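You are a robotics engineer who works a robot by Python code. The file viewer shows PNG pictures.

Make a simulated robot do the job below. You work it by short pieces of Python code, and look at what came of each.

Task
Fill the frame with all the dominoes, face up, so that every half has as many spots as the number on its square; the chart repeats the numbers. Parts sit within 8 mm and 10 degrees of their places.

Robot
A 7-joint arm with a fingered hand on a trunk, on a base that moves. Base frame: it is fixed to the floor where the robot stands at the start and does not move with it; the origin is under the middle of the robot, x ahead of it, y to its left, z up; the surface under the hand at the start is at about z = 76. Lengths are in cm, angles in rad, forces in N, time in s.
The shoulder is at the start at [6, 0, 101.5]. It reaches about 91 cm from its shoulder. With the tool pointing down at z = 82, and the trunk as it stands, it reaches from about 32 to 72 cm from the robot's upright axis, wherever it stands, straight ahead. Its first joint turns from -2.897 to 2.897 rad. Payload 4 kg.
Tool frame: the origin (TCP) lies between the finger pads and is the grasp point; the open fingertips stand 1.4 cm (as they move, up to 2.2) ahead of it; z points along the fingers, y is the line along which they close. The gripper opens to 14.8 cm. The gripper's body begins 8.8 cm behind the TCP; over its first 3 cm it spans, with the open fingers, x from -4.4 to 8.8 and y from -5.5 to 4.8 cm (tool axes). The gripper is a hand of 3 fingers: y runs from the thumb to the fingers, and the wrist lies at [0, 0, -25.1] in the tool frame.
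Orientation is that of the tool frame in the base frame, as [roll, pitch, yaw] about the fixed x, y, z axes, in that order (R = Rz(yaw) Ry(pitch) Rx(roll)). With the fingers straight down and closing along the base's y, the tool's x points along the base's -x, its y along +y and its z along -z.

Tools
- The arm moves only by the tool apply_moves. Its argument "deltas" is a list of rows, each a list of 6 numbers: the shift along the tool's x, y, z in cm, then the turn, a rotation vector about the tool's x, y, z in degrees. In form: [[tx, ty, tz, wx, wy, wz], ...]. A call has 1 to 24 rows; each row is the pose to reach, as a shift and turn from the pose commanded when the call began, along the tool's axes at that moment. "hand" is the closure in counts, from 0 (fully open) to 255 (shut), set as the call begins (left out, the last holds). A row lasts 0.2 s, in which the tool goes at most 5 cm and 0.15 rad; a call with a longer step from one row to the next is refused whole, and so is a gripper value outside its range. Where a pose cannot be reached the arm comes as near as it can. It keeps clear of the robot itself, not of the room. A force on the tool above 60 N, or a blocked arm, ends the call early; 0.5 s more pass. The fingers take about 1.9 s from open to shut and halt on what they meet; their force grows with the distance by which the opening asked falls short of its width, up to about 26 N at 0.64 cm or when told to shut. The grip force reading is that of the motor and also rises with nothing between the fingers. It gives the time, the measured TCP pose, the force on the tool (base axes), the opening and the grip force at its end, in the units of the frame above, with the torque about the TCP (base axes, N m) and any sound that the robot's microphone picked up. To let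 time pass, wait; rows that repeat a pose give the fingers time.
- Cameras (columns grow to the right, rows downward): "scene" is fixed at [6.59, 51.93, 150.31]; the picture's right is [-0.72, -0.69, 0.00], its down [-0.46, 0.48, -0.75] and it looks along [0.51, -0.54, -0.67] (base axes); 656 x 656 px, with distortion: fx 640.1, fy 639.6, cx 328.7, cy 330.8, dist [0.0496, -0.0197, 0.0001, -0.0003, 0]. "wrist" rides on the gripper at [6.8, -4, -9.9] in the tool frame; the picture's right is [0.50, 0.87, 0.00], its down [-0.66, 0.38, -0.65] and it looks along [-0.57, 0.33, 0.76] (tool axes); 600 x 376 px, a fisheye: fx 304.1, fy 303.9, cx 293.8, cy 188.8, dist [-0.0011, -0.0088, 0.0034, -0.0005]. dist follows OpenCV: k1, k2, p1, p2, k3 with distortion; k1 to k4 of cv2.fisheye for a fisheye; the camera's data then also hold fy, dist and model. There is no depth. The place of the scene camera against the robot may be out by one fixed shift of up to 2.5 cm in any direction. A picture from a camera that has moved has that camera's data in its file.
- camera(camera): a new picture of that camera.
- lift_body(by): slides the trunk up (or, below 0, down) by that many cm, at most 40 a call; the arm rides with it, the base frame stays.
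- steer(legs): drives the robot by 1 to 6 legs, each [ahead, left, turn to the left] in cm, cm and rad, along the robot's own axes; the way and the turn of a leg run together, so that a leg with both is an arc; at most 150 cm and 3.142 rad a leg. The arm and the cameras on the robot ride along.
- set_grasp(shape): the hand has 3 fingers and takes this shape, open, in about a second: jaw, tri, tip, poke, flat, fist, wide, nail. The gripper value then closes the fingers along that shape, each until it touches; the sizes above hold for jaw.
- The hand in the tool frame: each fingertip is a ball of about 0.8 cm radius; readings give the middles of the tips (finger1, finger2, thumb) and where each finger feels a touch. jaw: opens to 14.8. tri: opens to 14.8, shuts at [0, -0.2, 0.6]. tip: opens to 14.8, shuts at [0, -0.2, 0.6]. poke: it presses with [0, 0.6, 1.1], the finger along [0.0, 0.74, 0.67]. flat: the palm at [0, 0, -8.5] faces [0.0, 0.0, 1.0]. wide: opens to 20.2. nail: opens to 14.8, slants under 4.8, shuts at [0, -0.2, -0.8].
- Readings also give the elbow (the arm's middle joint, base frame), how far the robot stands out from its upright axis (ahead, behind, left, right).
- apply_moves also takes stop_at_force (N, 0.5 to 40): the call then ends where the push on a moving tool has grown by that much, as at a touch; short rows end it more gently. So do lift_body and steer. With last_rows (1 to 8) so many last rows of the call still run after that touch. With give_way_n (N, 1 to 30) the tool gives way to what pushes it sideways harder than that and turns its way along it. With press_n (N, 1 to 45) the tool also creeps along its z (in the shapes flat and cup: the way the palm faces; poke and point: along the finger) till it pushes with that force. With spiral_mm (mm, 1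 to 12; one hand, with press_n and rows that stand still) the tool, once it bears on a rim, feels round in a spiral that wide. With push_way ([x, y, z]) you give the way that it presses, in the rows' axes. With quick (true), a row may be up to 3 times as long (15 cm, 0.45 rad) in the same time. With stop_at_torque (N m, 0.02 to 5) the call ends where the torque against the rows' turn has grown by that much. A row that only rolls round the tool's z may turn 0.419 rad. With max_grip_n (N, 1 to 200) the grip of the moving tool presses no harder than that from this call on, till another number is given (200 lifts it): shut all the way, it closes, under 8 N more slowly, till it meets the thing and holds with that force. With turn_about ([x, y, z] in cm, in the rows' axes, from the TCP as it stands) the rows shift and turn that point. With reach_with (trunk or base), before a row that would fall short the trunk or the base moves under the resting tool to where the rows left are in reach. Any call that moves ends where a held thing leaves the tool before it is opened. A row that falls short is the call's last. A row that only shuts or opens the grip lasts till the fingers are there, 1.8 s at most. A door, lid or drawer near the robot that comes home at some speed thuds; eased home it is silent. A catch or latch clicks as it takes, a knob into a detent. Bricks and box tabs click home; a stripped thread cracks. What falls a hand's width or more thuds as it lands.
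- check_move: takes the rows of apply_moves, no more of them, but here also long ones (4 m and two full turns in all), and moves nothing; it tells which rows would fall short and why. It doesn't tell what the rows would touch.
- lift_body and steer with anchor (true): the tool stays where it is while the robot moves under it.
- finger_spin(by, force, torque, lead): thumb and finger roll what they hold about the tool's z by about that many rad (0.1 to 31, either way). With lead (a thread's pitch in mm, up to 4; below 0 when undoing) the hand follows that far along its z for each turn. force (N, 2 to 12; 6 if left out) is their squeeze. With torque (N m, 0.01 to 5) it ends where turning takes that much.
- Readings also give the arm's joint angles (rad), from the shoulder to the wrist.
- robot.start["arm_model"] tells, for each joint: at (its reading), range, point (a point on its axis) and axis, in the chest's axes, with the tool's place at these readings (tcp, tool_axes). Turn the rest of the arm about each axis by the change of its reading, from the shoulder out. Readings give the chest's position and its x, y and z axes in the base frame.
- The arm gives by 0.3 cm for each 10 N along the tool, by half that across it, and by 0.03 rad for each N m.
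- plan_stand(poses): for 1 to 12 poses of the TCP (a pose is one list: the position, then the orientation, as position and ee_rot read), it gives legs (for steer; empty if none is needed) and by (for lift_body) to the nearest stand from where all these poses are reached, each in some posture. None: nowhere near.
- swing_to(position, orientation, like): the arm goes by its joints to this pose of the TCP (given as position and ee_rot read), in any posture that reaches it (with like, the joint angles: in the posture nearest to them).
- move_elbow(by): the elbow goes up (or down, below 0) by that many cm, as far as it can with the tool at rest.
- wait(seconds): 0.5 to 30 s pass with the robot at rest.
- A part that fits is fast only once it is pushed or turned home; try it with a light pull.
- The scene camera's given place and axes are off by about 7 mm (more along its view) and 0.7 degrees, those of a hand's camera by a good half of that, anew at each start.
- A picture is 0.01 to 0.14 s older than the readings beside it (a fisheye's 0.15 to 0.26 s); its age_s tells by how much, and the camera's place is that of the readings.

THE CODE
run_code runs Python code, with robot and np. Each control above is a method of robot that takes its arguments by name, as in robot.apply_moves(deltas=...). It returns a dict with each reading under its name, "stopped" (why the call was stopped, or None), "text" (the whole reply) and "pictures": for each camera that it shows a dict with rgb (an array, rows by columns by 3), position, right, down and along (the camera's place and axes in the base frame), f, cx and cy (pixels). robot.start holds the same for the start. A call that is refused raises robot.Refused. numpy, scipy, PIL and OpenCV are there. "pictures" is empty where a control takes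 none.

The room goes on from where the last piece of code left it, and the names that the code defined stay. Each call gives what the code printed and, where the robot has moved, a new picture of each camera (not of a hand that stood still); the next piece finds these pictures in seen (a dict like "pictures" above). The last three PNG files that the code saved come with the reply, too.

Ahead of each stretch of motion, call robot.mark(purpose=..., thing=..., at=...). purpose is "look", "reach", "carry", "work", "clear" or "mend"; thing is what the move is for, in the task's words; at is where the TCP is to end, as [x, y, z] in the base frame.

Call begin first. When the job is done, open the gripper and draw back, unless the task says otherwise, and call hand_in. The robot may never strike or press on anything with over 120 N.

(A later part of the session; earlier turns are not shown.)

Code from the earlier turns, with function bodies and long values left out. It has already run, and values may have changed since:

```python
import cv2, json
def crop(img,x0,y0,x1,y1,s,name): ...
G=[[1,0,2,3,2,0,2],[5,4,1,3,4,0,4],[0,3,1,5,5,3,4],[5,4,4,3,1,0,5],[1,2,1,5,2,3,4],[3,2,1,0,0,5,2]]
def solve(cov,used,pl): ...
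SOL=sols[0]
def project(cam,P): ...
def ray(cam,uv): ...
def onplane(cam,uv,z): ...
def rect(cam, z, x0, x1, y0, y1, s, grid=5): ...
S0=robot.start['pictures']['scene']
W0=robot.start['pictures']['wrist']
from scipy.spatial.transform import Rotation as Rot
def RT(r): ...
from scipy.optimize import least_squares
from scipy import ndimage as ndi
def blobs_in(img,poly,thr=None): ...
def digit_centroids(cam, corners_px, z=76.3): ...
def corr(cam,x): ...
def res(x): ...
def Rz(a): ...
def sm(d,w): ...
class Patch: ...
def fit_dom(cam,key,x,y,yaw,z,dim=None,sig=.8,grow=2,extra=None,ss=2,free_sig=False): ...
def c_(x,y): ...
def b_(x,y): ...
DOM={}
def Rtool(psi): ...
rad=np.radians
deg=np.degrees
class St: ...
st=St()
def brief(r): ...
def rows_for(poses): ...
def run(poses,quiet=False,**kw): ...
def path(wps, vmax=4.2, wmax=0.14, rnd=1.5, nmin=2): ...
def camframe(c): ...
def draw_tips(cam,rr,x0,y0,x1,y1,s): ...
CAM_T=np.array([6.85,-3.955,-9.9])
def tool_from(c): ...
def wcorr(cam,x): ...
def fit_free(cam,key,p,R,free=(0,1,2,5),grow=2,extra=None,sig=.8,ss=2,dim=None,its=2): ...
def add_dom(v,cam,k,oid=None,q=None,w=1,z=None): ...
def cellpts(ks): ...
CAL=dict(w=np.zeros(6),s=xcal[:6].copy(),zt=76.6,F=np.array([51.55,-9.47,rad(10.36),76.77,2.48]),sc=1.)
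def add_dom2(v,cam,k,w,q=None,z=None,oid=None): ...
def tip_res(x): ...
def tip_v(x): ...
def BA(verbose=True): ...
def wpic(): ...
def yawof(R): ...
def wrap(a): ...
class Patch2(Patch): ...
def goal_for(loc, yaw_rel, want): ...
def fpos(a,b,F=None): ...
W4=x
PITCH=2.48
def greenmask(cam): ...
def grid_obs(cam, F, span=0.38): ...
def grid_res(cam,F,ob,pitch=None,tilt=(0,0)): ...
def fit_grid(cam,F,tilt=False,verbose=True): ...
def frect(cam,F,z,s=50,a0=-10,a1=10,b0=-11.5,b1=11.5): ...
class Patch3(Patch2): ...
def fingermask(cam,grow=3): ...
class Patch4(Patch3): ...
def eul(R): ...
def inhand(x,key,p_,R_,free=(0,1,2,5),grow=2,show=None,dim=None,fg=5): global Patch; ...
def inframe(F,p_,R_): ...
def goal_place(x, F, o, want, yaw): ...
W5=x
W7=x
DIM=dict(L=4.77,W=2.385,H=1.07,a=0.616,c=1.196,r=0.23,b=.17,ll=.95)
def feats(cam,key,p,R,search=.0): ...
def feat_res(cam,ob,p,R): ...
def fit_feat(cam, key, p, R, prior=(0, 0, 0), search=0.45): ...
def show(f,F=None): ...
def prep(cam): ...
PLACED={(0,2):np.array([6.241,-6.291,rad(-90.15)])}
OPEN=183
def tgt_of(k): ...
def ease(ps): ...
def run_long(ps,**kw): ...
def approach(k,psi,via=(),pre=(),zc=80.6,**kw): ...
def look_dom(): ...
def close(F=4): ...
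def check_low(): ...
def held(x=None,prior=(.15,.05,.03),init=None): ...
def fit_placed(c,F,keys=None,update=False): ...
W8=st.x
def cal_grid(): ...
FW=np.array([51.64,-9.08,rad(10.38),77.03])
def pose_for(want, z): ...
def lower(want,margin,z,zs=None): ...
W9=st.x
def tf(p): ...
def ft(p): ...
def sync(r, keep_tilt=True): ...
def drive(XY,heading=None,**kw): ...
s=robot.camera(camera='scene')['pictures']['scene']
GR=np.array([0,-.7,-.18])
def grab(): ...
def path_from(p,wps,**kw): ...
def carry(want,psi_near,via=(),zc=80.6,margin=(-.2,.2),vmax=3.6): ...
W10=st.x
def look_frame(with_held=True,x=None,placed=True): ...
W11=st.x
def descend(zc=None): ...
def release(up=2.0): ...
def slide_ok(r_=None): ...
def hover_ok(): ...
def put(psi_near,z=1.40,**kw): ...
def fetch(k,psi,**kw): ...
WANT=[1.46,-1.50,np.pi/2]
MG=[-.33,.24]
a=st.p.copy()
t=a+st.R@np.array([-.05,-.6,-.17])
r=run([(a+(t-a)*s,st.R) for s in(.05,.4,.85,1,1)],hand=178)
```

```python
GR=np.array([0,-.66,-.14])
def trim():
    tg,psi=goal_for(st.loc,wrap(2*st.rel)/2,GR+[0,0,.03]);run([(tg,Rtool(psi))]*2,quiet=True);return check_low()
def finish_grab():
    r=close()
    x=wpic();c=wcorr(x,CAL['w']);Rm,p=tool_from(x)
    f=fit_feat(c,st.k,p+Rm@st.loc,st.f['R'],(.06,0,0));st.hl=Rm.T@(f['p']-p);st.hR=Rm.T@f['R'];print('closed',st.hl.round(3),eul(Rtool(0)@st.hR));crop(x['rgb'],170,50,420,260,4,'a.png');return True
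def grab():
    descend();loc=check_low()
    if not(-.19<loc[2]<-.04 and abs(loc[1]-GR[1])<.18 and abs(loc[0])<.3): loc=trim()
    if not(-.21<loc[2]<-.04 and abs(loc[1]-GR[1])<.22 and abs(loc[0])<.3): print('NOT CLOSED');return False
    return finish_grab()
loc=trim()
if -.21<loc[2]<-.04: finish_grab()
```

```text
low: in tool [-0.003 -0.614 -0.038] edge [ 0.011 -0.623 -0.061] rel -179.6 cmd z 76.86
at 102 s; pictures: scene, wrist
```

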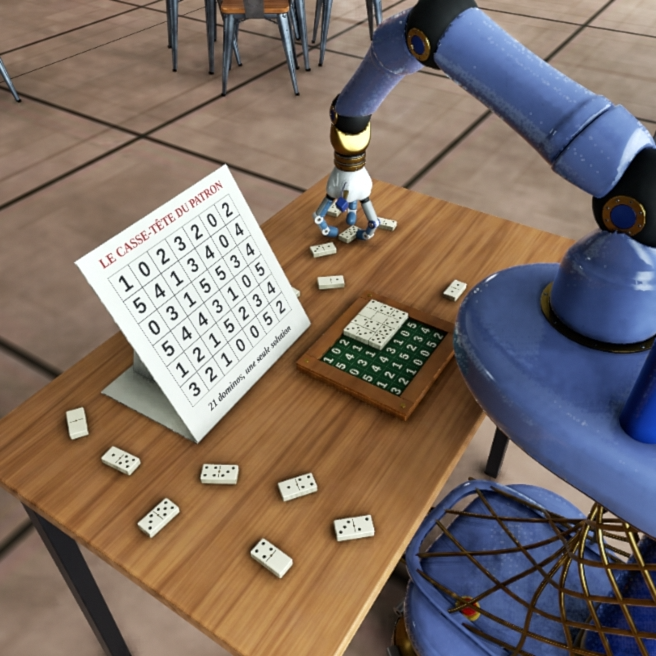

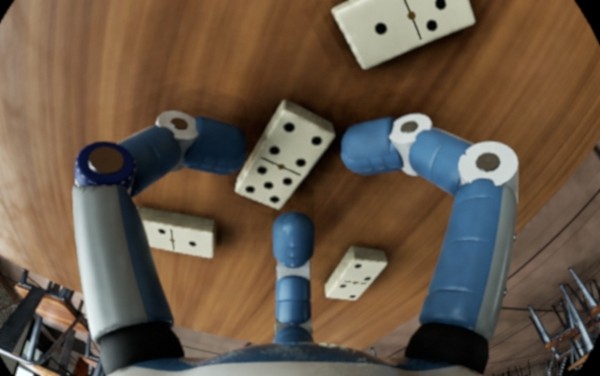

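```python
def close(F=4,d=None):
    if d is None: r=run([(st.p.copy(),st.R)],hand=255,max_grip_n=F,quiet=True)
    else: r=run([(st.p+st.R@d,st.R)]*5,hand=255,max_grip_n=F,quiet=True)
    if r['grasp_force']<F*.6: r=robot.wait(seconds=.5);st.last=r
    brief(r);print(r['fingertips'],r.get('touch'));return r
def finish_grab():
    e=st.loc-GR-[0,0,.01];d=None
    if abs(e[2])>.045 or abs(e[1])>.12: d=e*[.5,.8,.9];st.loc=st.loc-d
    r=close(d=d)
    x=wpic();c=wcorr(x,CAL['w']);Rm,p=tool_from(x)
    f=fit_feat(c,st.k,p+Rm@st.loc,st.f['R'],(.06,0,0));st.hl=Rm.T@(f['p']-p);st.hR=Rm.T@f['R'];print('closed',st.hl.round(3),eul(Rtool(0)@st.hR));crop(x['rgb'],170,50,420,260,4,'a.png')
    return r['grasp_force']>2.4 and -.23<st.hl[2]<-.06 and st.hl[1]>-.88
def grab():
    descend();loc=check_low()
    if not(-.33<loc[2]<.06 and abs(loc[1]-GR[1])<.3 and abs(loc[0])<.35): print('NOT CLOSED');return False
    return finish_grab()
print(finish_grab())
```

```text
t 103.4 p [79.27, -30.7, 76.71] psi 93.05 tilt [-0.38  0.09] F [-0.5, 0.4, 2.6] w 2.63 3.5 stop None
[[1.41, 0.99, -0.83], [-1.64, 1.14, -0.94], [0.02, -2.49, -0.72]] [[1.17, 0.43, -0.09], [-1.26, 0.43, -0.1], [0.15, -1.98, -0.2]]
closed [-0.002 -0.737 -0.114] [   0.45   -0.17 -179.07]
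True
at 103 s; pictures: scene, wrist, a.png
```

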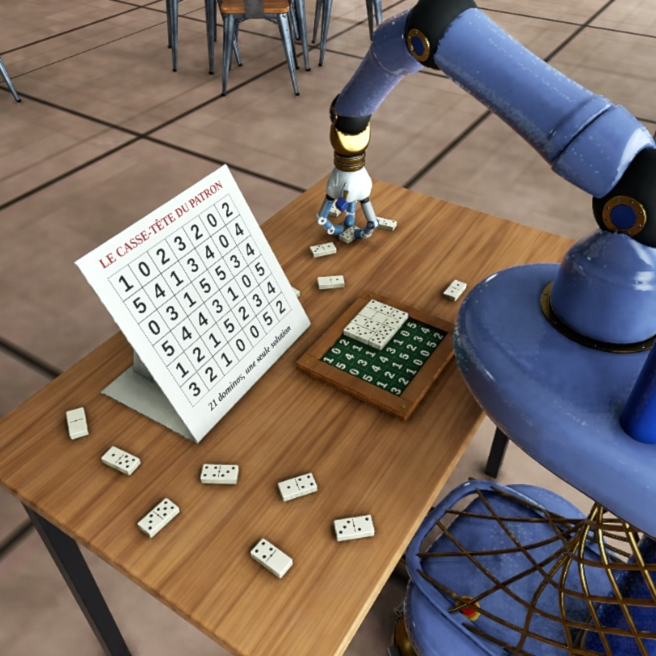

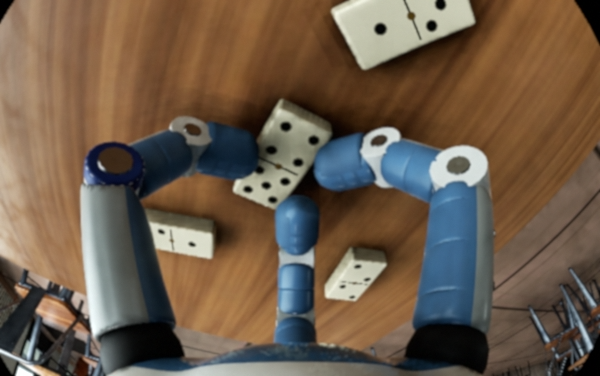

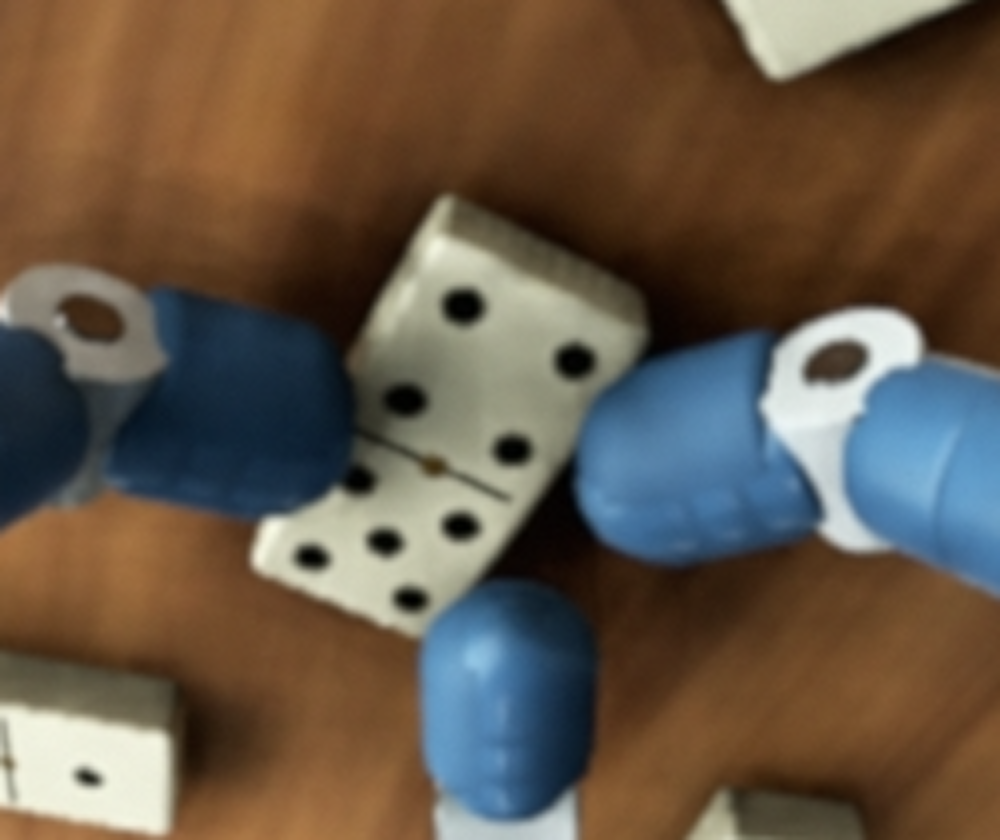

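```python
def compact(k):
    t=tgt_of(k);return np.array([7.44-(7.44-t[0])*2.4/2.48,-8.68+(t[1]+8.68)*2.4/2.48,t[2]])
def chk(p,psi):
    # by way of a point over the frame's far part
    a=np.r_[fpos(4,-3,FW),82];n=max(1,int(np.ceil(abs(psi-st.psi)/1.2)))
    ps=[(st.p+(a-st.p)*(i+1)/n+[0,0,3*(i<n-1)],Rtool(st.psi+(psi-st.psi)*(i+1)/n)) for i in range(n)]+[(np.r_[p[:2],80.6],Rtool(psi)),(p,Rtool(psi))]
    return robot.check_move(deltas=[[float(v) for v in x] for x in rows_for(ps)])['text'].split('fingertips')[0].strip()[:260]
sh=tf(np.array(st.last['chest position'][:2])+[6,0]);print(sh)
for k in[(4,5),(0,1),(2,3),(2,5),(3,5),(0,0),(1,1),(2,2),(1,3),(0,5),(1,4),(3,4)]:
    t=compact(k)
    for flip in(0,1):
        psi=(FW[2]+t[2]+np.pi*flip+rad(85))%(2*np.pi)-rad(85);p=np.r_[fpos(t[0]-.25,t[1],FW),78.3]-Rtool(psi)@GR
        pk=(DOM[k][2]+np.pi*flip+rad(85))%(2*np.pi)-rad(85)
        camp=p+Rtool(psi)@CAM_T
        print(k,'pick %.0f place %.0f'%(deg(pk),deg(psi)),'tcp %.1f cam %.1f'%(np.linalg.norm(tf(p)-sh),np.linalg.norm(tf(camp)-sh)),chk(p,psi))
```

```text
[ 20.13719981 -23.67408042]
(4, 5) pick 271 place 10 tcp 26.6 cam 33.4 every row is in reach
(4, 5) pick 91 place 190 tcp 26.5 cam 20.4 every row is in reach
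(0, 1) pick 231 place 100 tcp 28.4 cam 25.8 every row is in reach
(0, 1) pick 51 place -80 tcp 27.1 cam 31.4 every row is in reach
(2, 3) pick 53 place -80 tcp 24.7 cam 29.1 would fall short: row 4 (row 4: joint 4 at its end (1 is at the shoulder); short by 0.4 cm and 0.0 rad; another posture of the arm reaches the last pose; with reach_with the robot looks for a place from which the rows are in reach)
(2, 3) pick 233 place 100 tcp 26.0 cam 23.5 every row is in reach
(2, 5) pick 76 place 100 tcp 23.6 cam 20.5 would fall short: row 2, 3 (row 2: joint 4 at its end (1 is at the shoulder); short by 1.7 cm and 0.0 rad; the last pose is in reach with the trunk moved by -20.0 cm; with reach_with the robot looks for a place from which the rows are in reach)
(2, 5) pick 256 place -80 tcp 22.2 cam 27.3 would fall short: row 4, 5 (row 4: joint 4 at its end (1 is at the shoulder); short by 3.0 cm and 0.0 rad; the last pose is in reach with the trunk moved by -25.0 cm; with reach_with the robot looks for a place from which the rows are in reach)
(3, 5) pick -84 place 190 tcp 27.1 cam 19.7 every row is in reach
(3, 5) pick 96 place 10 tcp 26.9 cam 34.4 every row is in reach
(0, 0) pick 156 place -80 tcp 22.6 cam 26.4 would fall short: row 4, 5 (row 4: joint 4 at its end (1 is at the shoulder); short by 2.6 cm and 0.0 rad; the last pose is in reach with the trunk moved by -25.0 cm; with reach_with the robot looks for a place from which the rows are in reach)
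(0, 0) pick -24 place 100 tcp 23.9 cam 22.4 would fall short: row 2, 3 (row 2: joint 4 at its end (1 is at the shoulder); short by 1.3 cm and 0.0 rad; the last pose is in reach with the trunk moved by -20.0 cm; with reach_with the robot looks for a place from which the rows are in reach)
(1, 1) pick -80 place 190 tcp 25.4 cam 17.8 every row is in reach
(1, 1) pick 100 place 10 tcp 25.1 cam 32.8 every row is in reach
(2, 2) pick -72 place 190 tcp 26.3 cam 18.5 every row is in reach
(2, 2) pick 108 place 10 tcp 25.8 cam 33.6 every row is in reach
(1, 3) pick 64 place 190 tcp 27.4 cam 19.5 every row is in reach
(1, 3) pick 244 place 10 tcp 26.8 cam 34.7 every row is in reach
(0, 5) pick 4 place 190 tcp 31.7 cam 23.8 every row is in reach
(0, 5) pick 184 place 10 tcp 31.2 cam 39.0 every row is in reach
(1, 4) pick 244 place 190 tcp 30.0 cam 22.4 every row is in reach
(1, 4) pick 64 place 10 tcp 29.7 cam 37.3 every row is in reach
(3, 4) pick 41 place 190 tcp 30.8 cam 23.0 every row is in reach
(3, 4) pick 221 place 10 tcp 30.3 cam 38.1 every row is in reach
at 103 s; pictures: scene, wrist
```

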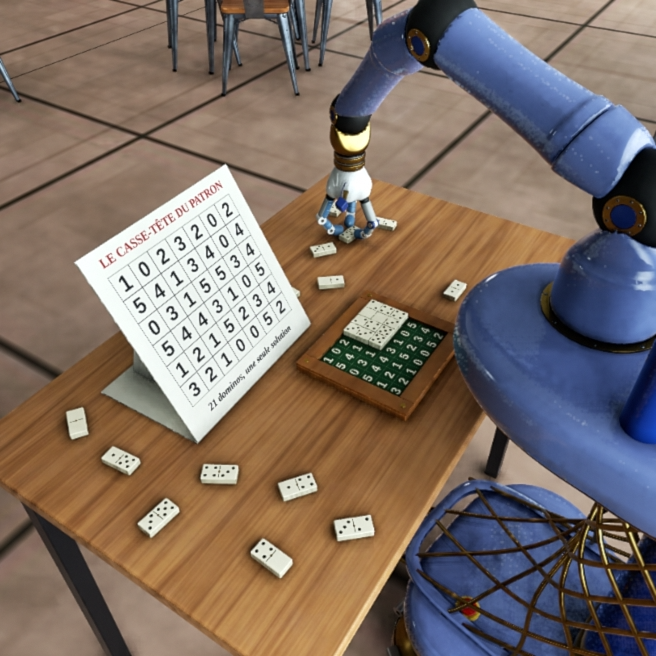

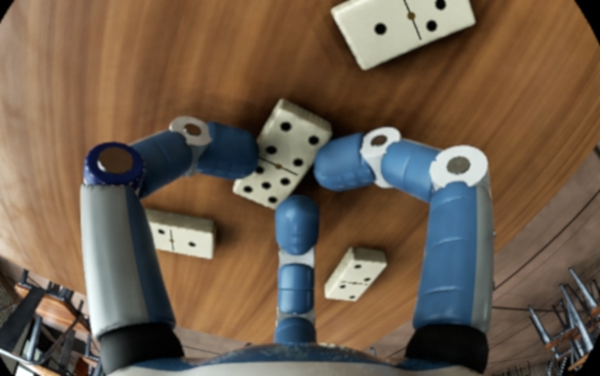

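```python
Snow=corr(seen['scene'],CAL['s']);Smid=corr(s,CAL['s'])
def bluemask(c):
    im=cv2.GaussianBlur(c['rgb'].astype(np.float32),(0,0),.7);m=(im[...,2]>im[...,0]*1.02)
    return ndi.binary_fill_holes(ndi.binary_closing(m,iterations=3))
X,Y,Z=np.meshgrid(np.arange(10,30,.25),np.arange(-20,20.1,1),np.arange(70,86,.5),indexing='ij');P=np.stack([X,Y,Z],-1);ins=np.ones(X.shape,bool)
for c,off in((corr(S0,CAL['s']),[0,0,0]),(Smid,[8.9,-28.8,0]),(Snow,[18.1,-19.6,9.85]),(wcorr(W0,CAL['w']),[0,0,0])):
    m=bluemask(c);uv=np.round(project(c,P+off)).astype(int);h,w_=m.shape
    inside=(uv[...,0]>=3)&(uv[...,0]<w_-4)&(uv[...,1]>=4)&(uv[...,1]<h-4)
    ins&=~inside|m[np.clip(uv[...,1],0,h-1),np.clip(uv[...,0],0,w_-1)]
for zi in(8,14,18,22,26):
    print('z now %.1f'%(Z[0,0,zi]+9.85),[(int(Y[0,j,0]),float(X[:,j,zi][ins[:,j,zi]].max()) if ins[:,j,zi].any() else None) for j in range(4,40,4)])
t=compact((4,5));p=np.r_[fpos(t[0]-.25,t[1],FW),78.3]-Rtool(rad(190.4))@GR;print('camera in robot axes',p+Rtool(rad(190.4))@CAM_T-[18.1,-19.6,0])
```

```text
z now 83.8 [(-16, 18.0), (-12, 21.75), (-8, 23.5), (-4, 18.5), (0, 24.5), (4, 23.0), (8, 20.25), (12, 17.75), (16, 11.0)]
z now 86.8 [(-16, 13.75), (-12, 18.75), (-8, 22.0), (-4, 19.75), (0, 23.75), (4, 23.5), (8, 21.75), (12, 19.25), (16, 14.75)]
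z now 88.8 [(-16, 12.75), (-12, 16.25), (-8, 20.5), (-4, 21.0), (0, 23.25), (4, 23.25), (8, 22.25), (12, 19.5), (16, 16.5)]
z now 90.8 [(-16, 11.5), (-12, 13.25), (-8, 18.5), (-4, 21.5), (0, 22.5), (4, 22.75), (8, 22.0), (12, 20.0), (16, 17.5)]
z now 92.8 [(-16, 12.0), (-12, 12.5), (-8, 16.25), (-4, 19.75), (0, 21.5), (4, 21.75), (8, 21.5), (12, 19.75), (16, 15.75)]
camera in robot axes [26.2705882  -1.79717623 88.06      ]
at 103 s; pictures: none, as the robot has not moved
```

```python
WANT=[-2.14,-7.49,0];MG=[-.24,.22]
ok=put(rad(190),z=1.3,via=[[60,-21,80.6,rad(175)]]);print(ok)
```

```text
19 rows, psi 189.5
t 107.6 p [50.21, -16.06, 79.43] psi -170.91 tilt [-0.3   0.04] F [-0.1, 0.1, -0.1] w 2.43 4.0 stop None
[[1.27, 1.0, -0.89], [-1.45, 1.02, -0.92], [0.02, -2.49, -0.72]] [[1.03, 0.37, -0.14], [-1.21, 0.31, -0.25], [0.06, -1.98, -0.06]]
grid 53 [51.422 -9.021 77.08 ] yaw 10.10 [] rms 0.19
held: in tool [ 0.067 -0.842 -0.133] rel [  4.44   1.38 179.76] n=8+6 rms 0.006 sd [0.02 0.02 0.04 0.51 0.39 0.17]
held in frame [-2.483 -7.522  2.499] [ 4.58  1.65 -1.09] mid [-2.498 -7.478]
   (0, 2) [ 6.27 -6.23] yaw -90.2 moved [0.02 0.04] -0.1 n=3+8 rms 0.005
   (4, 4) [ 2.69 -7.44] yaw -179.6 moved [0.06 0.01] 0.3 n=8+8 rms 0.028
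   (3, 3) [ 5.01 -0.21] yaw 0.2 moved [0.08 0.06] 0.1 n=4+5 rms 0.010
   (5, 5) [ 1.38 -1.46] yaw -89.8 moved [0.04 0.  ] 0.3 n=8+8 rms 0.004
step [ 0.06  0.22 -1.15] [ 0.27 -0.17 -0.05] 1.1
t 109.0 p [50.55, -16.05, 78.35] psi -169.71 tilt [-0.25  0.11] F [-0.3, -0.4, -0.3] w 2.43 3.8 stop None
[[1.27, 1.0, -0.89], [-1.45, 1.02, -0.92], [0.02, -2.49, -0.72]] [[1.01, 0.41, -0.11], [-1.26, 0.24, -0.14], [-0.07, -1.95, 0.04]] None
grid 54 [51.758 -9.033 77.127] yaw 10.33 [] rms 0.28
held: in tool [ 0.052 -0.835 -0.111] rel [  4.49   1.14 179.89] n=7+6 rms 0.006 sd [0.03 0.02 0.04 0.53 0.42 0.19]
held in frame [-2.292 -7.465  1.361] [ 4.67  1.42 -0.19] mid [-2.306 -7.42 ]
SLIDE?
False
at 109 s; pictures: scene, wrist, a.png
```

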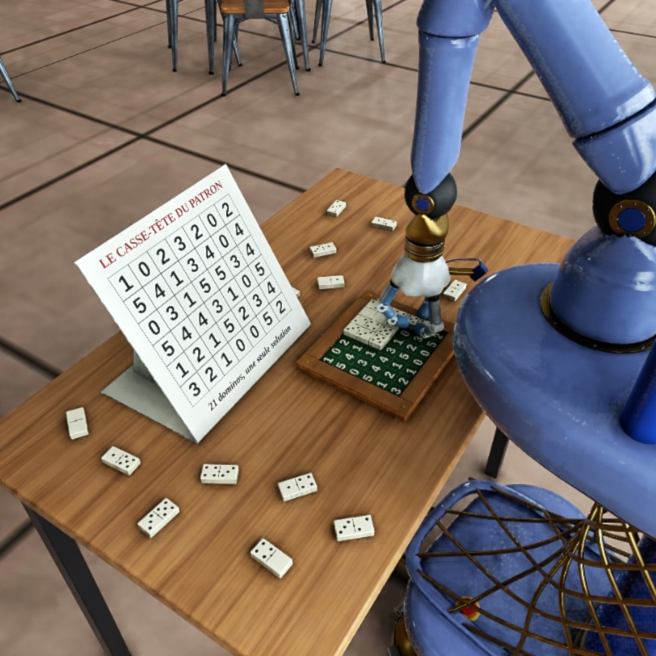

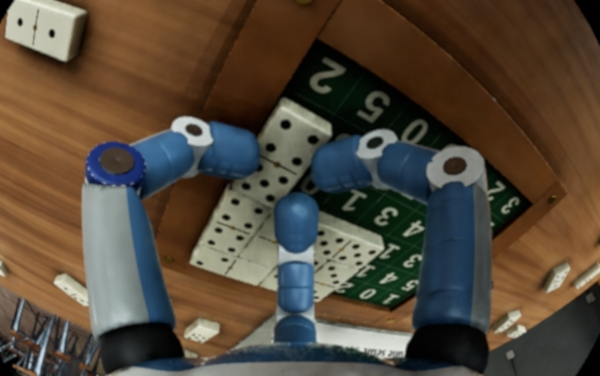

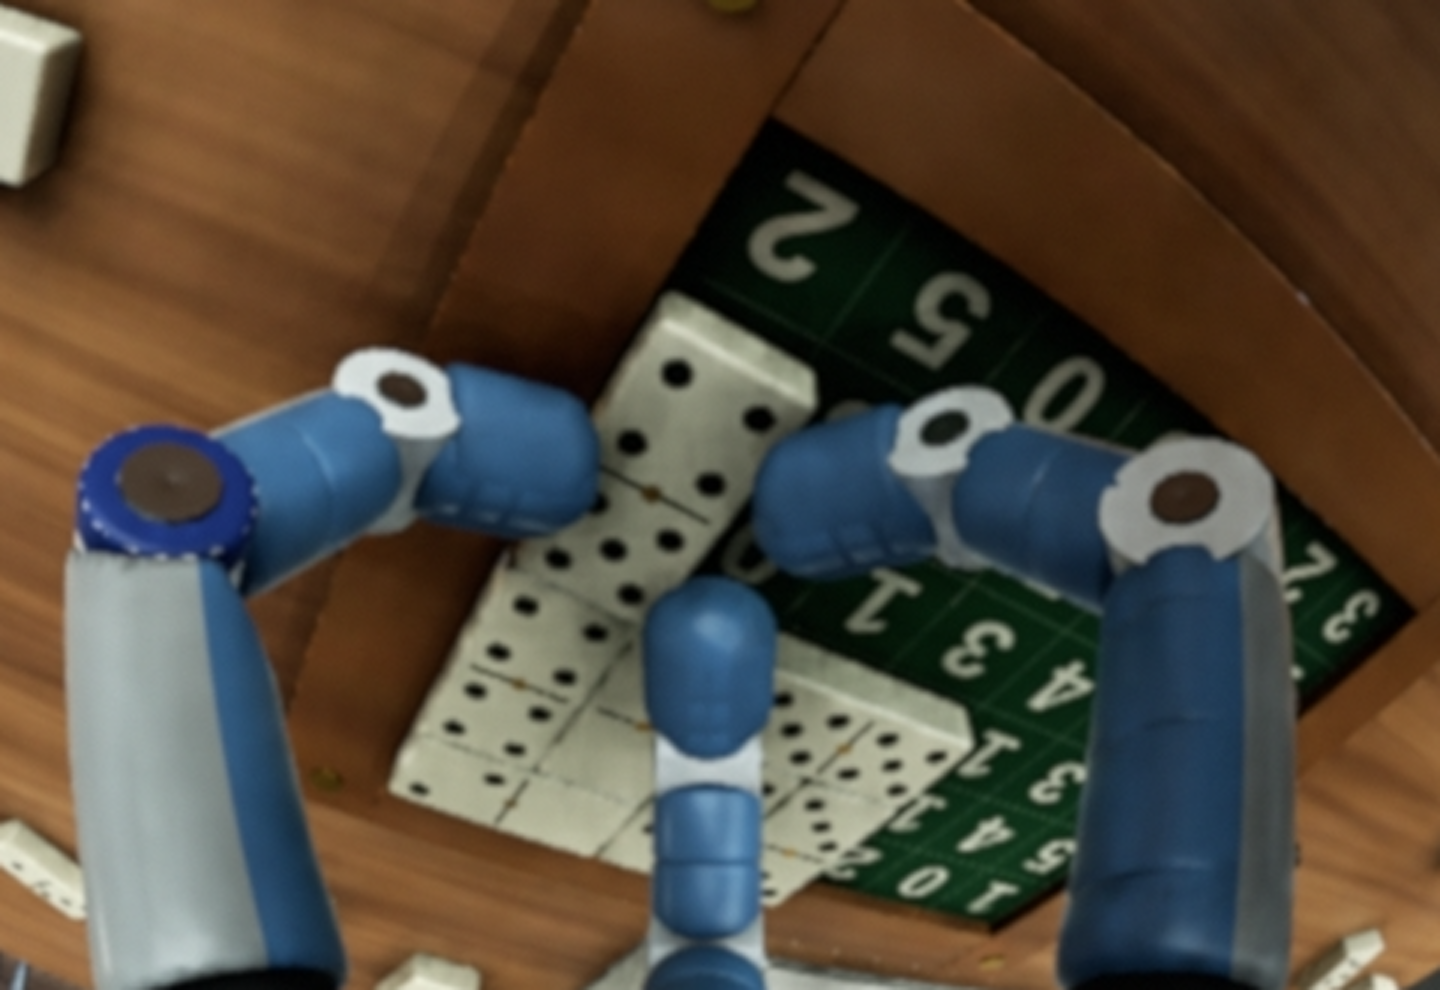

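```python
def greenmask(cam):
    im=cv2.GaussianBlur(cam['rgb'].astype(np.float32),(0,0),.8);return (im[...,1]>im[...,0]*1.2+1)&(im[...,1]>im[...,2]*1.08+1)
def digit_obs(cam,F,raw=False):
    prep(cam);Rf=Rz(F[2]);o=np.array([F[0],F[1],F[3]]);gm=greenmask(cam).astype(np.float32);t=np.arange(-1.04,1.041,.04);U,V=np.meshgrid(t,t,indexing='ij')
    ring=(abs(U)>.9)|(abs(V)>.72);ring&=(abs(V)<.9);out=[]
    cov={c for a,b,k in SOL if k in PLACED for c in(a,b)}
    for r in range(6):
        for c in range(7):
            if (r,c) in cov: continue
            ce=np.array([2.5-r,3-c])*PITCH;uv=project(cam,np.stack([U+ce[0],V+ce[1],0*U],-1)@Rf.T+o).astype(np.float32)
            g=cv2.remap(gm,uv[...,0],uv[...,1],cv2.INTER_LINEAR)
            if g[ring].mean()<.985: continue
            Y=cv2.remap(cam['Y'],uv[...,0],uv[...,1],cv2.INTER_LINEAR);bg=np.median(Y[ring]);m=Y>bg+.5*(np.percentile(Y,97)-bg)
            core=ndi.binary_erosion(m,iterations=2)
            if core.sum()<30: continue
            A=np.c_[np.ones(core.sum()),U[core],V[core]];co=np.linalg.lstsq(A,Y[core],rcond=None)[0];w=np.clip((Y-bg)/(co[0]+co[1]*U+co[2]*V-bg),0,1.1)*(abs(V)<.8)*(abs(U)<.98)
            w=np.clip(w-.08,0,None);cc=np.array([(w*U).sum(),(w*V).sum()])/w.sum()
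            out.append((r,c,*cc,w.sum()*.0016,*project(cam,np.r_[ce+cc,0]@Rf.T+o)))
    return np.array(out).reshape(-1,7)
keepP=dict(PLACED);PLACED.clear();al=[]
for x in(W4,W5,W7,W8,W9,W10,W11):
    c=wcorr(x,CAL['w']);F_,_=fit_grid(c,[51.55,-9.1,FW[2],77.05],verbose=False);al.append(digit_obs(c,F_))
PLACED.update(keepP);al=np.concatenate(al);DIG={}
for n in range(6):
    m=np.array([G[int(a[0])][int(a[1])]==n for a in al]);DIG[n]=np.median(al[m,2:5],0);print(n,m.sum(),DIG[n].round(3),(1.48*np.median(abs(al[m,2:5]-DIG[n]),0)).round(3))
def fit_frame(c,F,verbose=True,skip=()):
    F=np.array(F[:4],float);F0=F.copy()
    for it in range(3):
        ob=grid_obs(c,F,.38 if it==0 else .3);dg=digit_obs(c,F)
        if len(dg): dg=dg[[abs(d[4]/DIG[G[int(d[0])][int(d[1])]][2]-1)<.15 for d in dg]]
        dP=np.array([np.r_[np.array([2.5-d[0],3-d[1]])*PITCH+DIG[G[int(d[0])][int(d[1])]][:2],0] for d in dg]).reshape(-1,3);duv=dg[:,5:]
        pP=[];puv=[]
        for k,q in PLACED.items():
            if k in skip: continue
            P=np.r_[fpos(q[0],q[1],F),F[3]+DIM['H']];uv=project(c,P)
            if not(10<uv[0]<590 and 5<uv[1]<350): continue
            f=feats(c,k,P,Rz(F[2]+q[2]),.3 if it==0 else 0);f=f[(f[:,2]==0)&(f[:,3]==1)]
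            for e in f: pP.append(np.r_[q[:2]+Rz(q[2])[:2,:2]@e[:2],DIM['H']]);puv.append(e[4:])
        pP=np.array(pP).reshape(-1,3);puv=np.array(puv).reshape(-1,2)
        def res(v):
            o=np.array([v[0],v[1],v[3]]);R=Rz(v[2])
            return np.r_[grid_res(c,v,ob)/.3 if len(ob) else [],(project(c,dP@R.T+o)-duv).ravel()/.25,(project(c,pP@R.T+o)-puv).ravel()/1.0,(v-F0)/[.3,.3,.003,.15]]
        o=least_squares(res,F,loss='cauchy',f_scale=1.5,x_scale=[1,1,.1,1]);F=o.x
    if verbose: print('frame',F[[0,1,3]].round(3),'yaw %.2f'%deg(F[2]),'lines',len(ob),'digits',len(dg),'pips',len(pP),'med %.2f'%np.median(abs(o.fun)))
    return F
def look_frame(with_held=True,x=None,placed=True):
    x=x or wpic();c=wcorr(x,CAL['w']);st.x=x;st.c=c
    st.F=fit_frame(c,FW,skip=(st.k,))
    if with_held:
        base=np.pi*round(yawof(Rtool(0)@st.hR)/np.pi);yw=yawof(Rtool(0)@st.hR)
        R0_=Rtool(0)@Rz(yw)@Rot.from_euler('x',rad(3.5)*(1 if abs(wrap(base))>1 else -1)).as_matrix()
        f=held(x,prior=(.05,.03,.015),init=(np.r_[st.hl[:2],-.115],R0_));pf,Rf=inframe(st.F,f['p'],f['R']);st.pf,st.Rf=pf,Rf;print('held in frame',pf.round(3),eul(Rf),'mid',(pf-Rf[:,2]*.55)[:2].round(3))
    if placed: st.seenp=fit_placed(c,st.F)
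    crop(x['rgb'],60,0,540,330,3,'a.png')
FW[:]=[51.6,-9.1,rad(10.38),77.08]
look_frame(x=st.x)
```

```text
0 18 [0.015 0.013 0.69 ] [0.029 0.01  0.024]
1 12 [-0.076  0.007  0.568] [0.006 0.003 0.062]
2 19 [-0.02   0.022  0.657] [0.019 0.006 0.072]
3 23 [-0.001 -0.051  0.662] [0.01  0.007 0.042]
4 12 [-0.01  -0.043  0.683] [0.003 0.003 0.03 ]
5 15 [0.034 0.022 0.704] [0.009 0.005 0.023]
frame [51.765 -9.027 77.123] yaw 10.35 lines 72 digits 1 pips 21 med 0.46
held: in tool [ 0.052 -0.835 -0.11 ] rel [  4.45   1.14 179.88] n=7+6 rms 0.006 sd [0.02 0.02 0.04 0.54 0.39 0.18]
held in frame [-2.303 -7.468  1.364] [ 4.64  1.42 -0.22] mid [-2.316 -7.424]
   (0, 2) [ 6.22 -6.3 ] yaw -90.3 moved [-0.03 -0.04] -0.2 n=3+8 rms 0.003
   (4, 4) [ 2.63 -7.49] yaw 179.9 moved [ 0.   -0.04] -0.3 n=9+8 rms 0.004
   (3, 3) [ 4.98 -0.26] yaw -0.2 moved [0.06 0.01] -0.3 n=4+5 rms 0.007
   (5, 5) [ 1.35 -1.48] yaw -90.1 moved [ 0.01 -0.02] 0.0 n=9+8 rms 0.004
at 109 s; pictures: a.png
```

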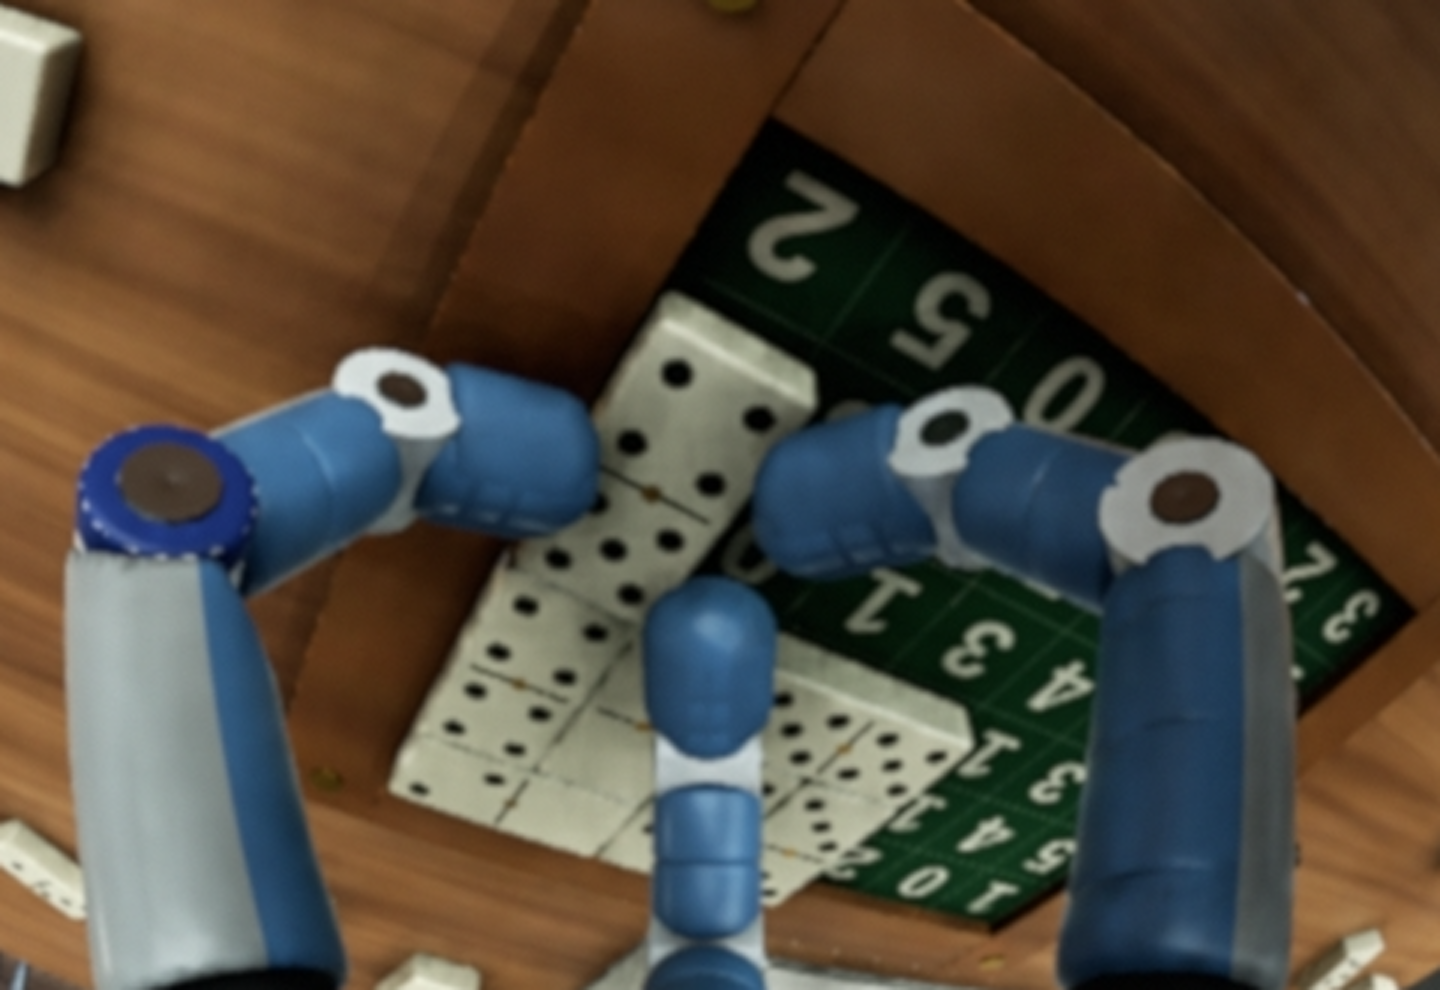

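```python
def nudge(want,z=None):
    p1_,psi=pose_for(want,z or st.pf[2]);print('nudge',(p1_-st.p).round(2))
    r=run([(p1_,Rtool(psi))]*2);look_frame(placed=False)
def slide_ok():
    F=np.array(st.last['contact_force']);mid=(st.pf-st.Rf[:,2]*.55)[:2]
    return st.pf[2]<1.62 and np.abs(mid-WANT[:2]).max()<.2 and np.linalg.norm(F)<6
nudge([-2.12,-7.5,0],1.33)
if slide_ok() and release():
    print(fetch((0,1),DOM[(0,1)][2]+2*np.pi,via=[[58,-17,80.6,rad(205)]]))
```

```text
nudge [ 0.2  -0.04 -0.03]
t 109.5 p [50.78, -16.13, 78.21] psi -169.25 tilt [-0.41  0.01] F [-1.4, 0.1, -0.5] w 2.43 4.0 stop None
frame [51.636 -9.082 77.02 ] yaw 10.81 lines 77 digits 1 pips 21 med 0.50
held: in tool [ 0.055 -0.836 -0.11 ] rel [   4.42    1.13 -180.  ] n=8+6 rms 0.008 sd [0.02 0.02 0.04 0.53 0.38 0.17]
held in frame [-2.228 -7.52   1.377] [ 4.53  1.46 -0.11] mid [-2.242 -7.476]
frame [51.567 -9.009 77.161] yaw 10.39 lines 108 digits 3 pips 25 med 0.50
   (0, 2) [ 6.26 -6.31] yaw -90.0 moved [ 0.01 -0.04] 0.1 n=3+8 rms 0.002
   (4, 4) [ 2.65 -7.5 ] yaw -180.0 moved [ 0.03 -0.04] -0.1 n=9+8 rms 0.004
   (0, 3) [ 2.65 -5.08] yaw -179.7 moved [ 0.11 -0.01] 0.4 n=2+4 rms 0.003
   (3, 3) [ 5.01 -0.24] yaw -0.2 moved [0.08 0.03] -0.3 n=6+7 rms 0.009
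   (5, 5) [ 1.36 -1.46] yaw -90.0 moved [ 0.01 -0.  ] 0.1 n=10+8 rms 0.004
   (4, 5) [-2.15 -7.48] yaw -0.2 moved [ 0.09 -0.  ] -0.1 n=9+8 rms 0.003
check [-2.183 -7.497  1.162] [-0.16  0.29 -0.12] n=9+8 rms 0.002 sd [0.02 0.02 0.05 0.51 0.46 0.16]
t 113.4 p [69.91, -15.98, 78.37] psi -129.09 tilt [-0.26  0.28] F [0.4, -0.4, -0.4] w 4.09 0.0 stop None
feat [ 70.599 -16.076  76.955] [   0.    -0.  -129.7] n=2+8 rms 0.001 sd [0.01 0.06 0.09 0.   0.   0.46]
edge [ 70.6   -16.061  76.934] [   0.     -0.   -129.78] 8.1
in tool [-0.36  -0.553  1.527] rel yaw -0.6 cam tool-cmd [0.06 0.01 0.16] z cmd of top 76.78
step [ 0.15  0.35 -1.7 ] -0.6
low: in tool [ 0.171 -0.764 -0.156] edge [ 0.173 -0.758 -0.158] rel 0.1 cmd z 76.61
t 115.5 p [69.96, -15.67, 76.61] psi -129.60 tilt [-0.22  0.33] F [-0.8, -0.3, 0.1] w 2.95 4.5 stop None
[[2.04, 1.18, -0.75], [-1.6, 0.91, -0.8], [0.03, -2.77, -0.85]] [None, [-1.44, 0.29, -0.17], [0.01, -2.12, -0.38]]
closed [ 0.144 -0.731 -0.165] [ 0.33 -0.02 -0.26]
True
at 116 s; pictures: scene, wrist, b.png, a.png
```

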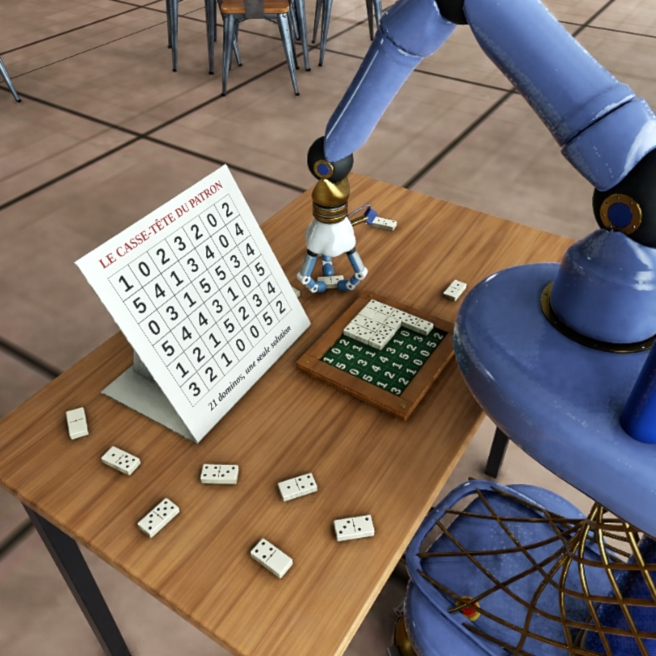

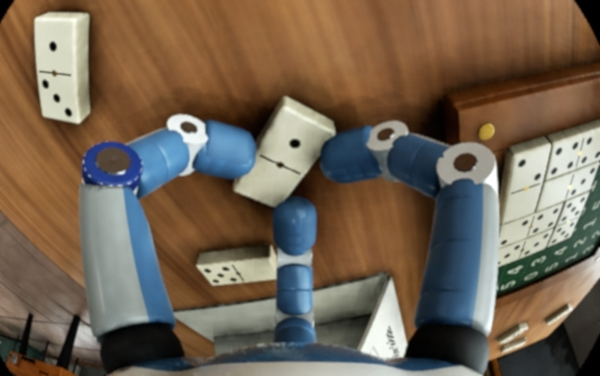

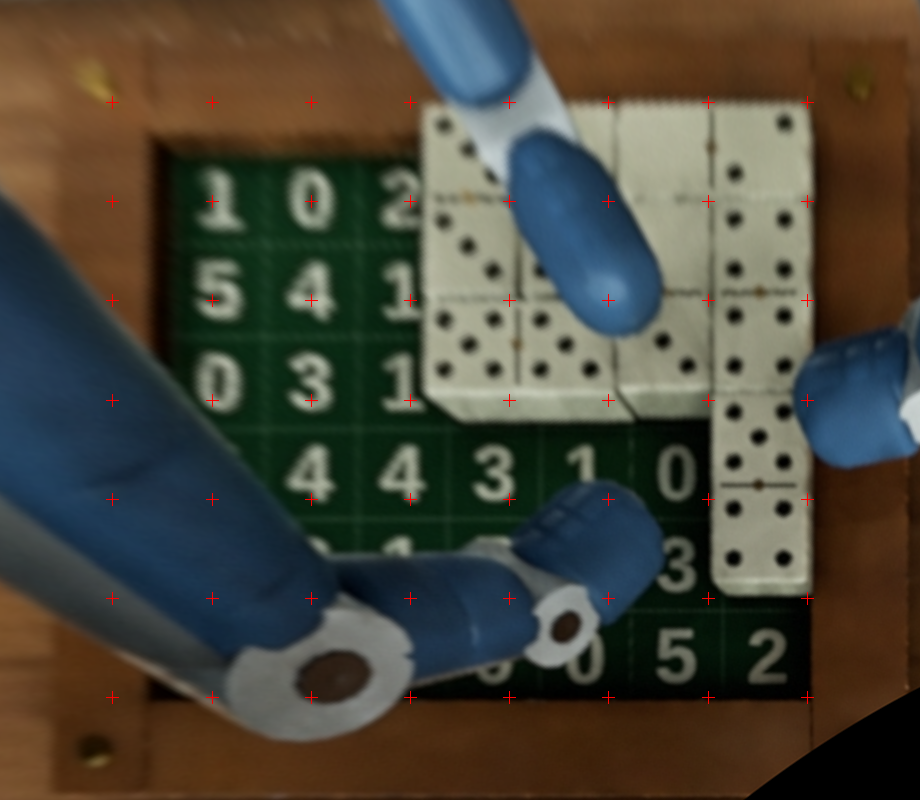

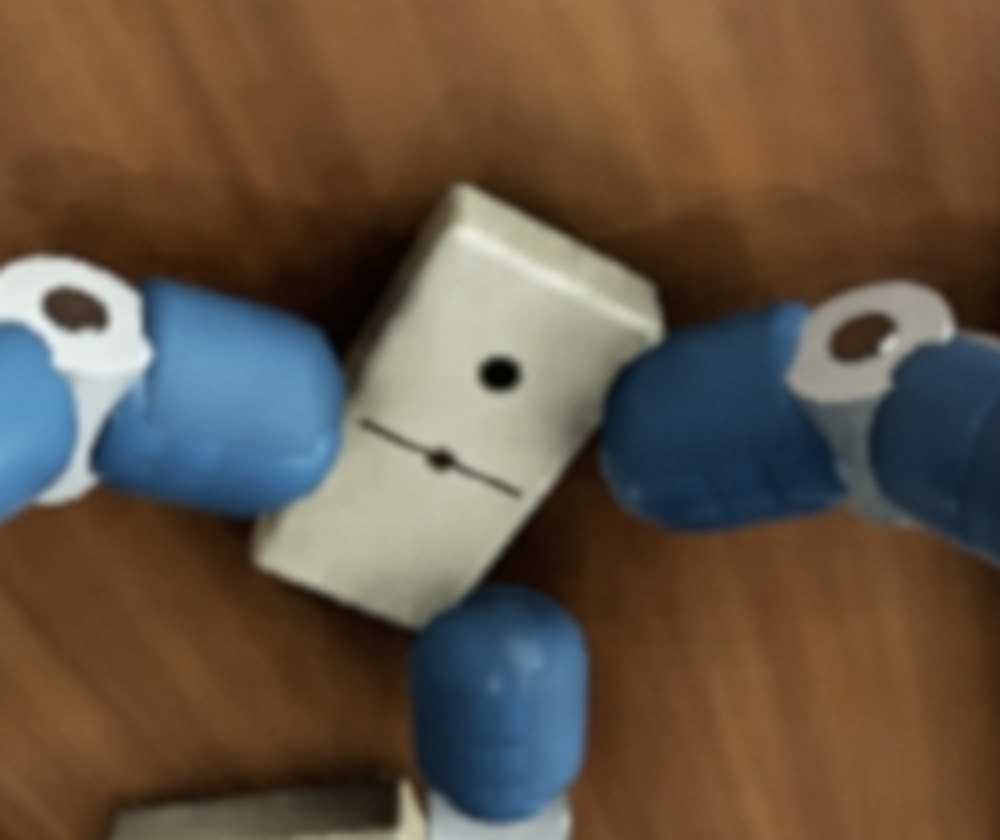

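```python
W12=seen['wrist']
def lift_check():
    robot.mark(purpose='carry',thing='domino %d-%d'%st.k,at=[*[float(v) for v in fpos(WANT[0],WANT[1],FW)],78.4])
    r=run([(st.p+[0,0,z],st.R) for z in(.05,.35,.8,1.0)]);print(r['fingertips'],r.get('touch'))
    f=held(init=(st.hl*[1,1,0]+[0,-.05,-.115],st.hR),prior=(.06,.04,.02));crop(st.x['rgb'],170,50,420,260,4,'a.png')
    return all(t is not None for t in (r.get('touch') or [None])) and st.hl[2]<0 and st.hl[1]>-1.05
WANT=[-.92,-3.92,np.pi/2];MG=[-.36,.28]
if lift_check():
    print(put(rad(100),via=[[62,-16.5,80.6,rad(180)]]))
```

```text
t 116.6 p [69.94, -15.68, 77.59] psi -129.60 tilt [-0.22  0.33] F [-0.6, -0.4, -0.6] w 2.51 3.9 stop None
[[1.57, 1.06, -0.91], [-1.42, 1.01, -0.87], [-0.02, -2.55, -0.72]] [[1.42, 0.28, -0.1], [-1.19, 0.29, -0.06], [-0.1, -2.11, -0.04]]
held: in tool [ 0.236 -0.843 -0.106] rel [-2.81 -0.09 -0.87] n=2+7 rms 0.002 sd [0.02 0.04 0.06 1.59 0.79 0.87]
21 rows, psi 101.2
t 121.3 p [51.85, -12.93, 79.54] psi 101.18 tilt [-0.35 -0.19] F [-0.8, 0.0, 0.4] w 2.49 4.4 stop None
[[1.57, 1.06, -0.91], [-1.42, 1.01, -0.87], [0.06, -2.48, -0.81]] [[1.37, 0.34, -0.05], [-1.19, 0.26, -0.1], [-0.2, -2.11, -0.03]]
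frame [51.561 -9.249 77.06 ] yaw 10.42 lines 164 digits 9 pips 16 med 0.37
held: in tool [ 0.263 -0.847 -0.13 ] rel [-3.39  0.41 -0.83] n=2+8 rms 0.002 sd [0.02 0.03 0.05 1.19 0.7  0.71]
held in frame [-1.228 -3.578  2.676] [-3.02  0.38 90.01] mid [-1.199 -3.582]
   (0, 2) [ 6.21 -6.25] yaw -90.4 moved [-0.04  0.06] -0.4 n=3+8 rms 0.004
   (4, 4) [ 2.61 -7.44] yaw 179.7 moved [-0.05  0.06] -0.3 n=2+0 rms 0.006
   (0, 3) [ 2.61 -5.03] yaw -179.3 moved [0.06 0.03] 0.8 n=2+4 rms 0.006
   (2, 4) [ 4.99 -2.67] yaw 180.0 moved [-0.01  0.  ] -0.1 n=2+4 rms 0.006
   (5, 5) [ 1.35 -1.47] yaw -89.9 moved [-0.01 -0.01] 0.1 n=4+3 rms 0.010
   (4, 5) [-2.17 -7.46] yaw 0.1 moved [-0.02  0.02] 0.3 n=6+6 rms 0.005
step [-0.07 -0.07 -1.23] [ 0.4  -0.21 -0.05] -0.0
t 123.0 p [52.18, -13.19, 78.28] psi 101.30 tilt [-0.35 -0.19] F [-1.0, 0.4, 0.2] w 2.51 4.0 stop None
[[1.57, 1.06, -0.91], [-1.35, 0.95, -0.91], [0.03, -2.6, -0.75]] [[1.53, 0.4, -0.04], [-1.22, 0.33, -0.13], [-0.12, -2.11, 0.02]] None
frame [51.587 -9.167 77.067] yaw 10.42 lines 136 digits 8 pips 22 med 0.45
held: in tool [ 0.263 -0.874 -0.128] rel [-3.43  0.35 -0.93] n=2+8 rms 0.002 sd [0.02 0.03 0.05 1.18 0.69 0.71]
held in frame [-1.061 -3.769  1.325] [-3.15  0.26 89.98] mid [-1.031 -3.771]
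frame [51.712 -9.231 77.159] yaw 10.34 lines 139 digits 9 pips 23 med 0.41
   (0, 2) [ 6.21 -6.26] yaw -90.1 moved [-0.04  0.05] -0.2 n=3+8 rms 0.005
   (4, 4) [ 2.62 -7.46] yaw -179.9 moved [-0.03  0.04] 0.1 n=7+4 rms 0.005
   (0, 3) [ 2.62 -5.07] yaw -180.0 moved [ 0.08 -0.  ] 0.1 n=4+8 rms 0.003
   (5, 5) [ 1.43 -1.48] yaw -90.0 moved [ 0.07 -0.01] -0.0 n=7+4 rms 0.002
   (4, 5) [-2.17 -7.46] yaw 0.0 moved [-0.02  0.02] 0.2 n=4+4 rms 0.002
   (0, 1) [-0.96 -3.87] yaw 90.2 moved [ 0.07 -0.1 ] 0.2 n=2+8 rms 0.001
check [-0.948 -3.888  1.065] [-0.51 -0.08 90.41] n=2+8 rms 0.001 sd [0.09 0.12 0.25 2.14 2.77 1.04]
True
at 125 s; pictures: scene, wrist, a.png, b.png
```

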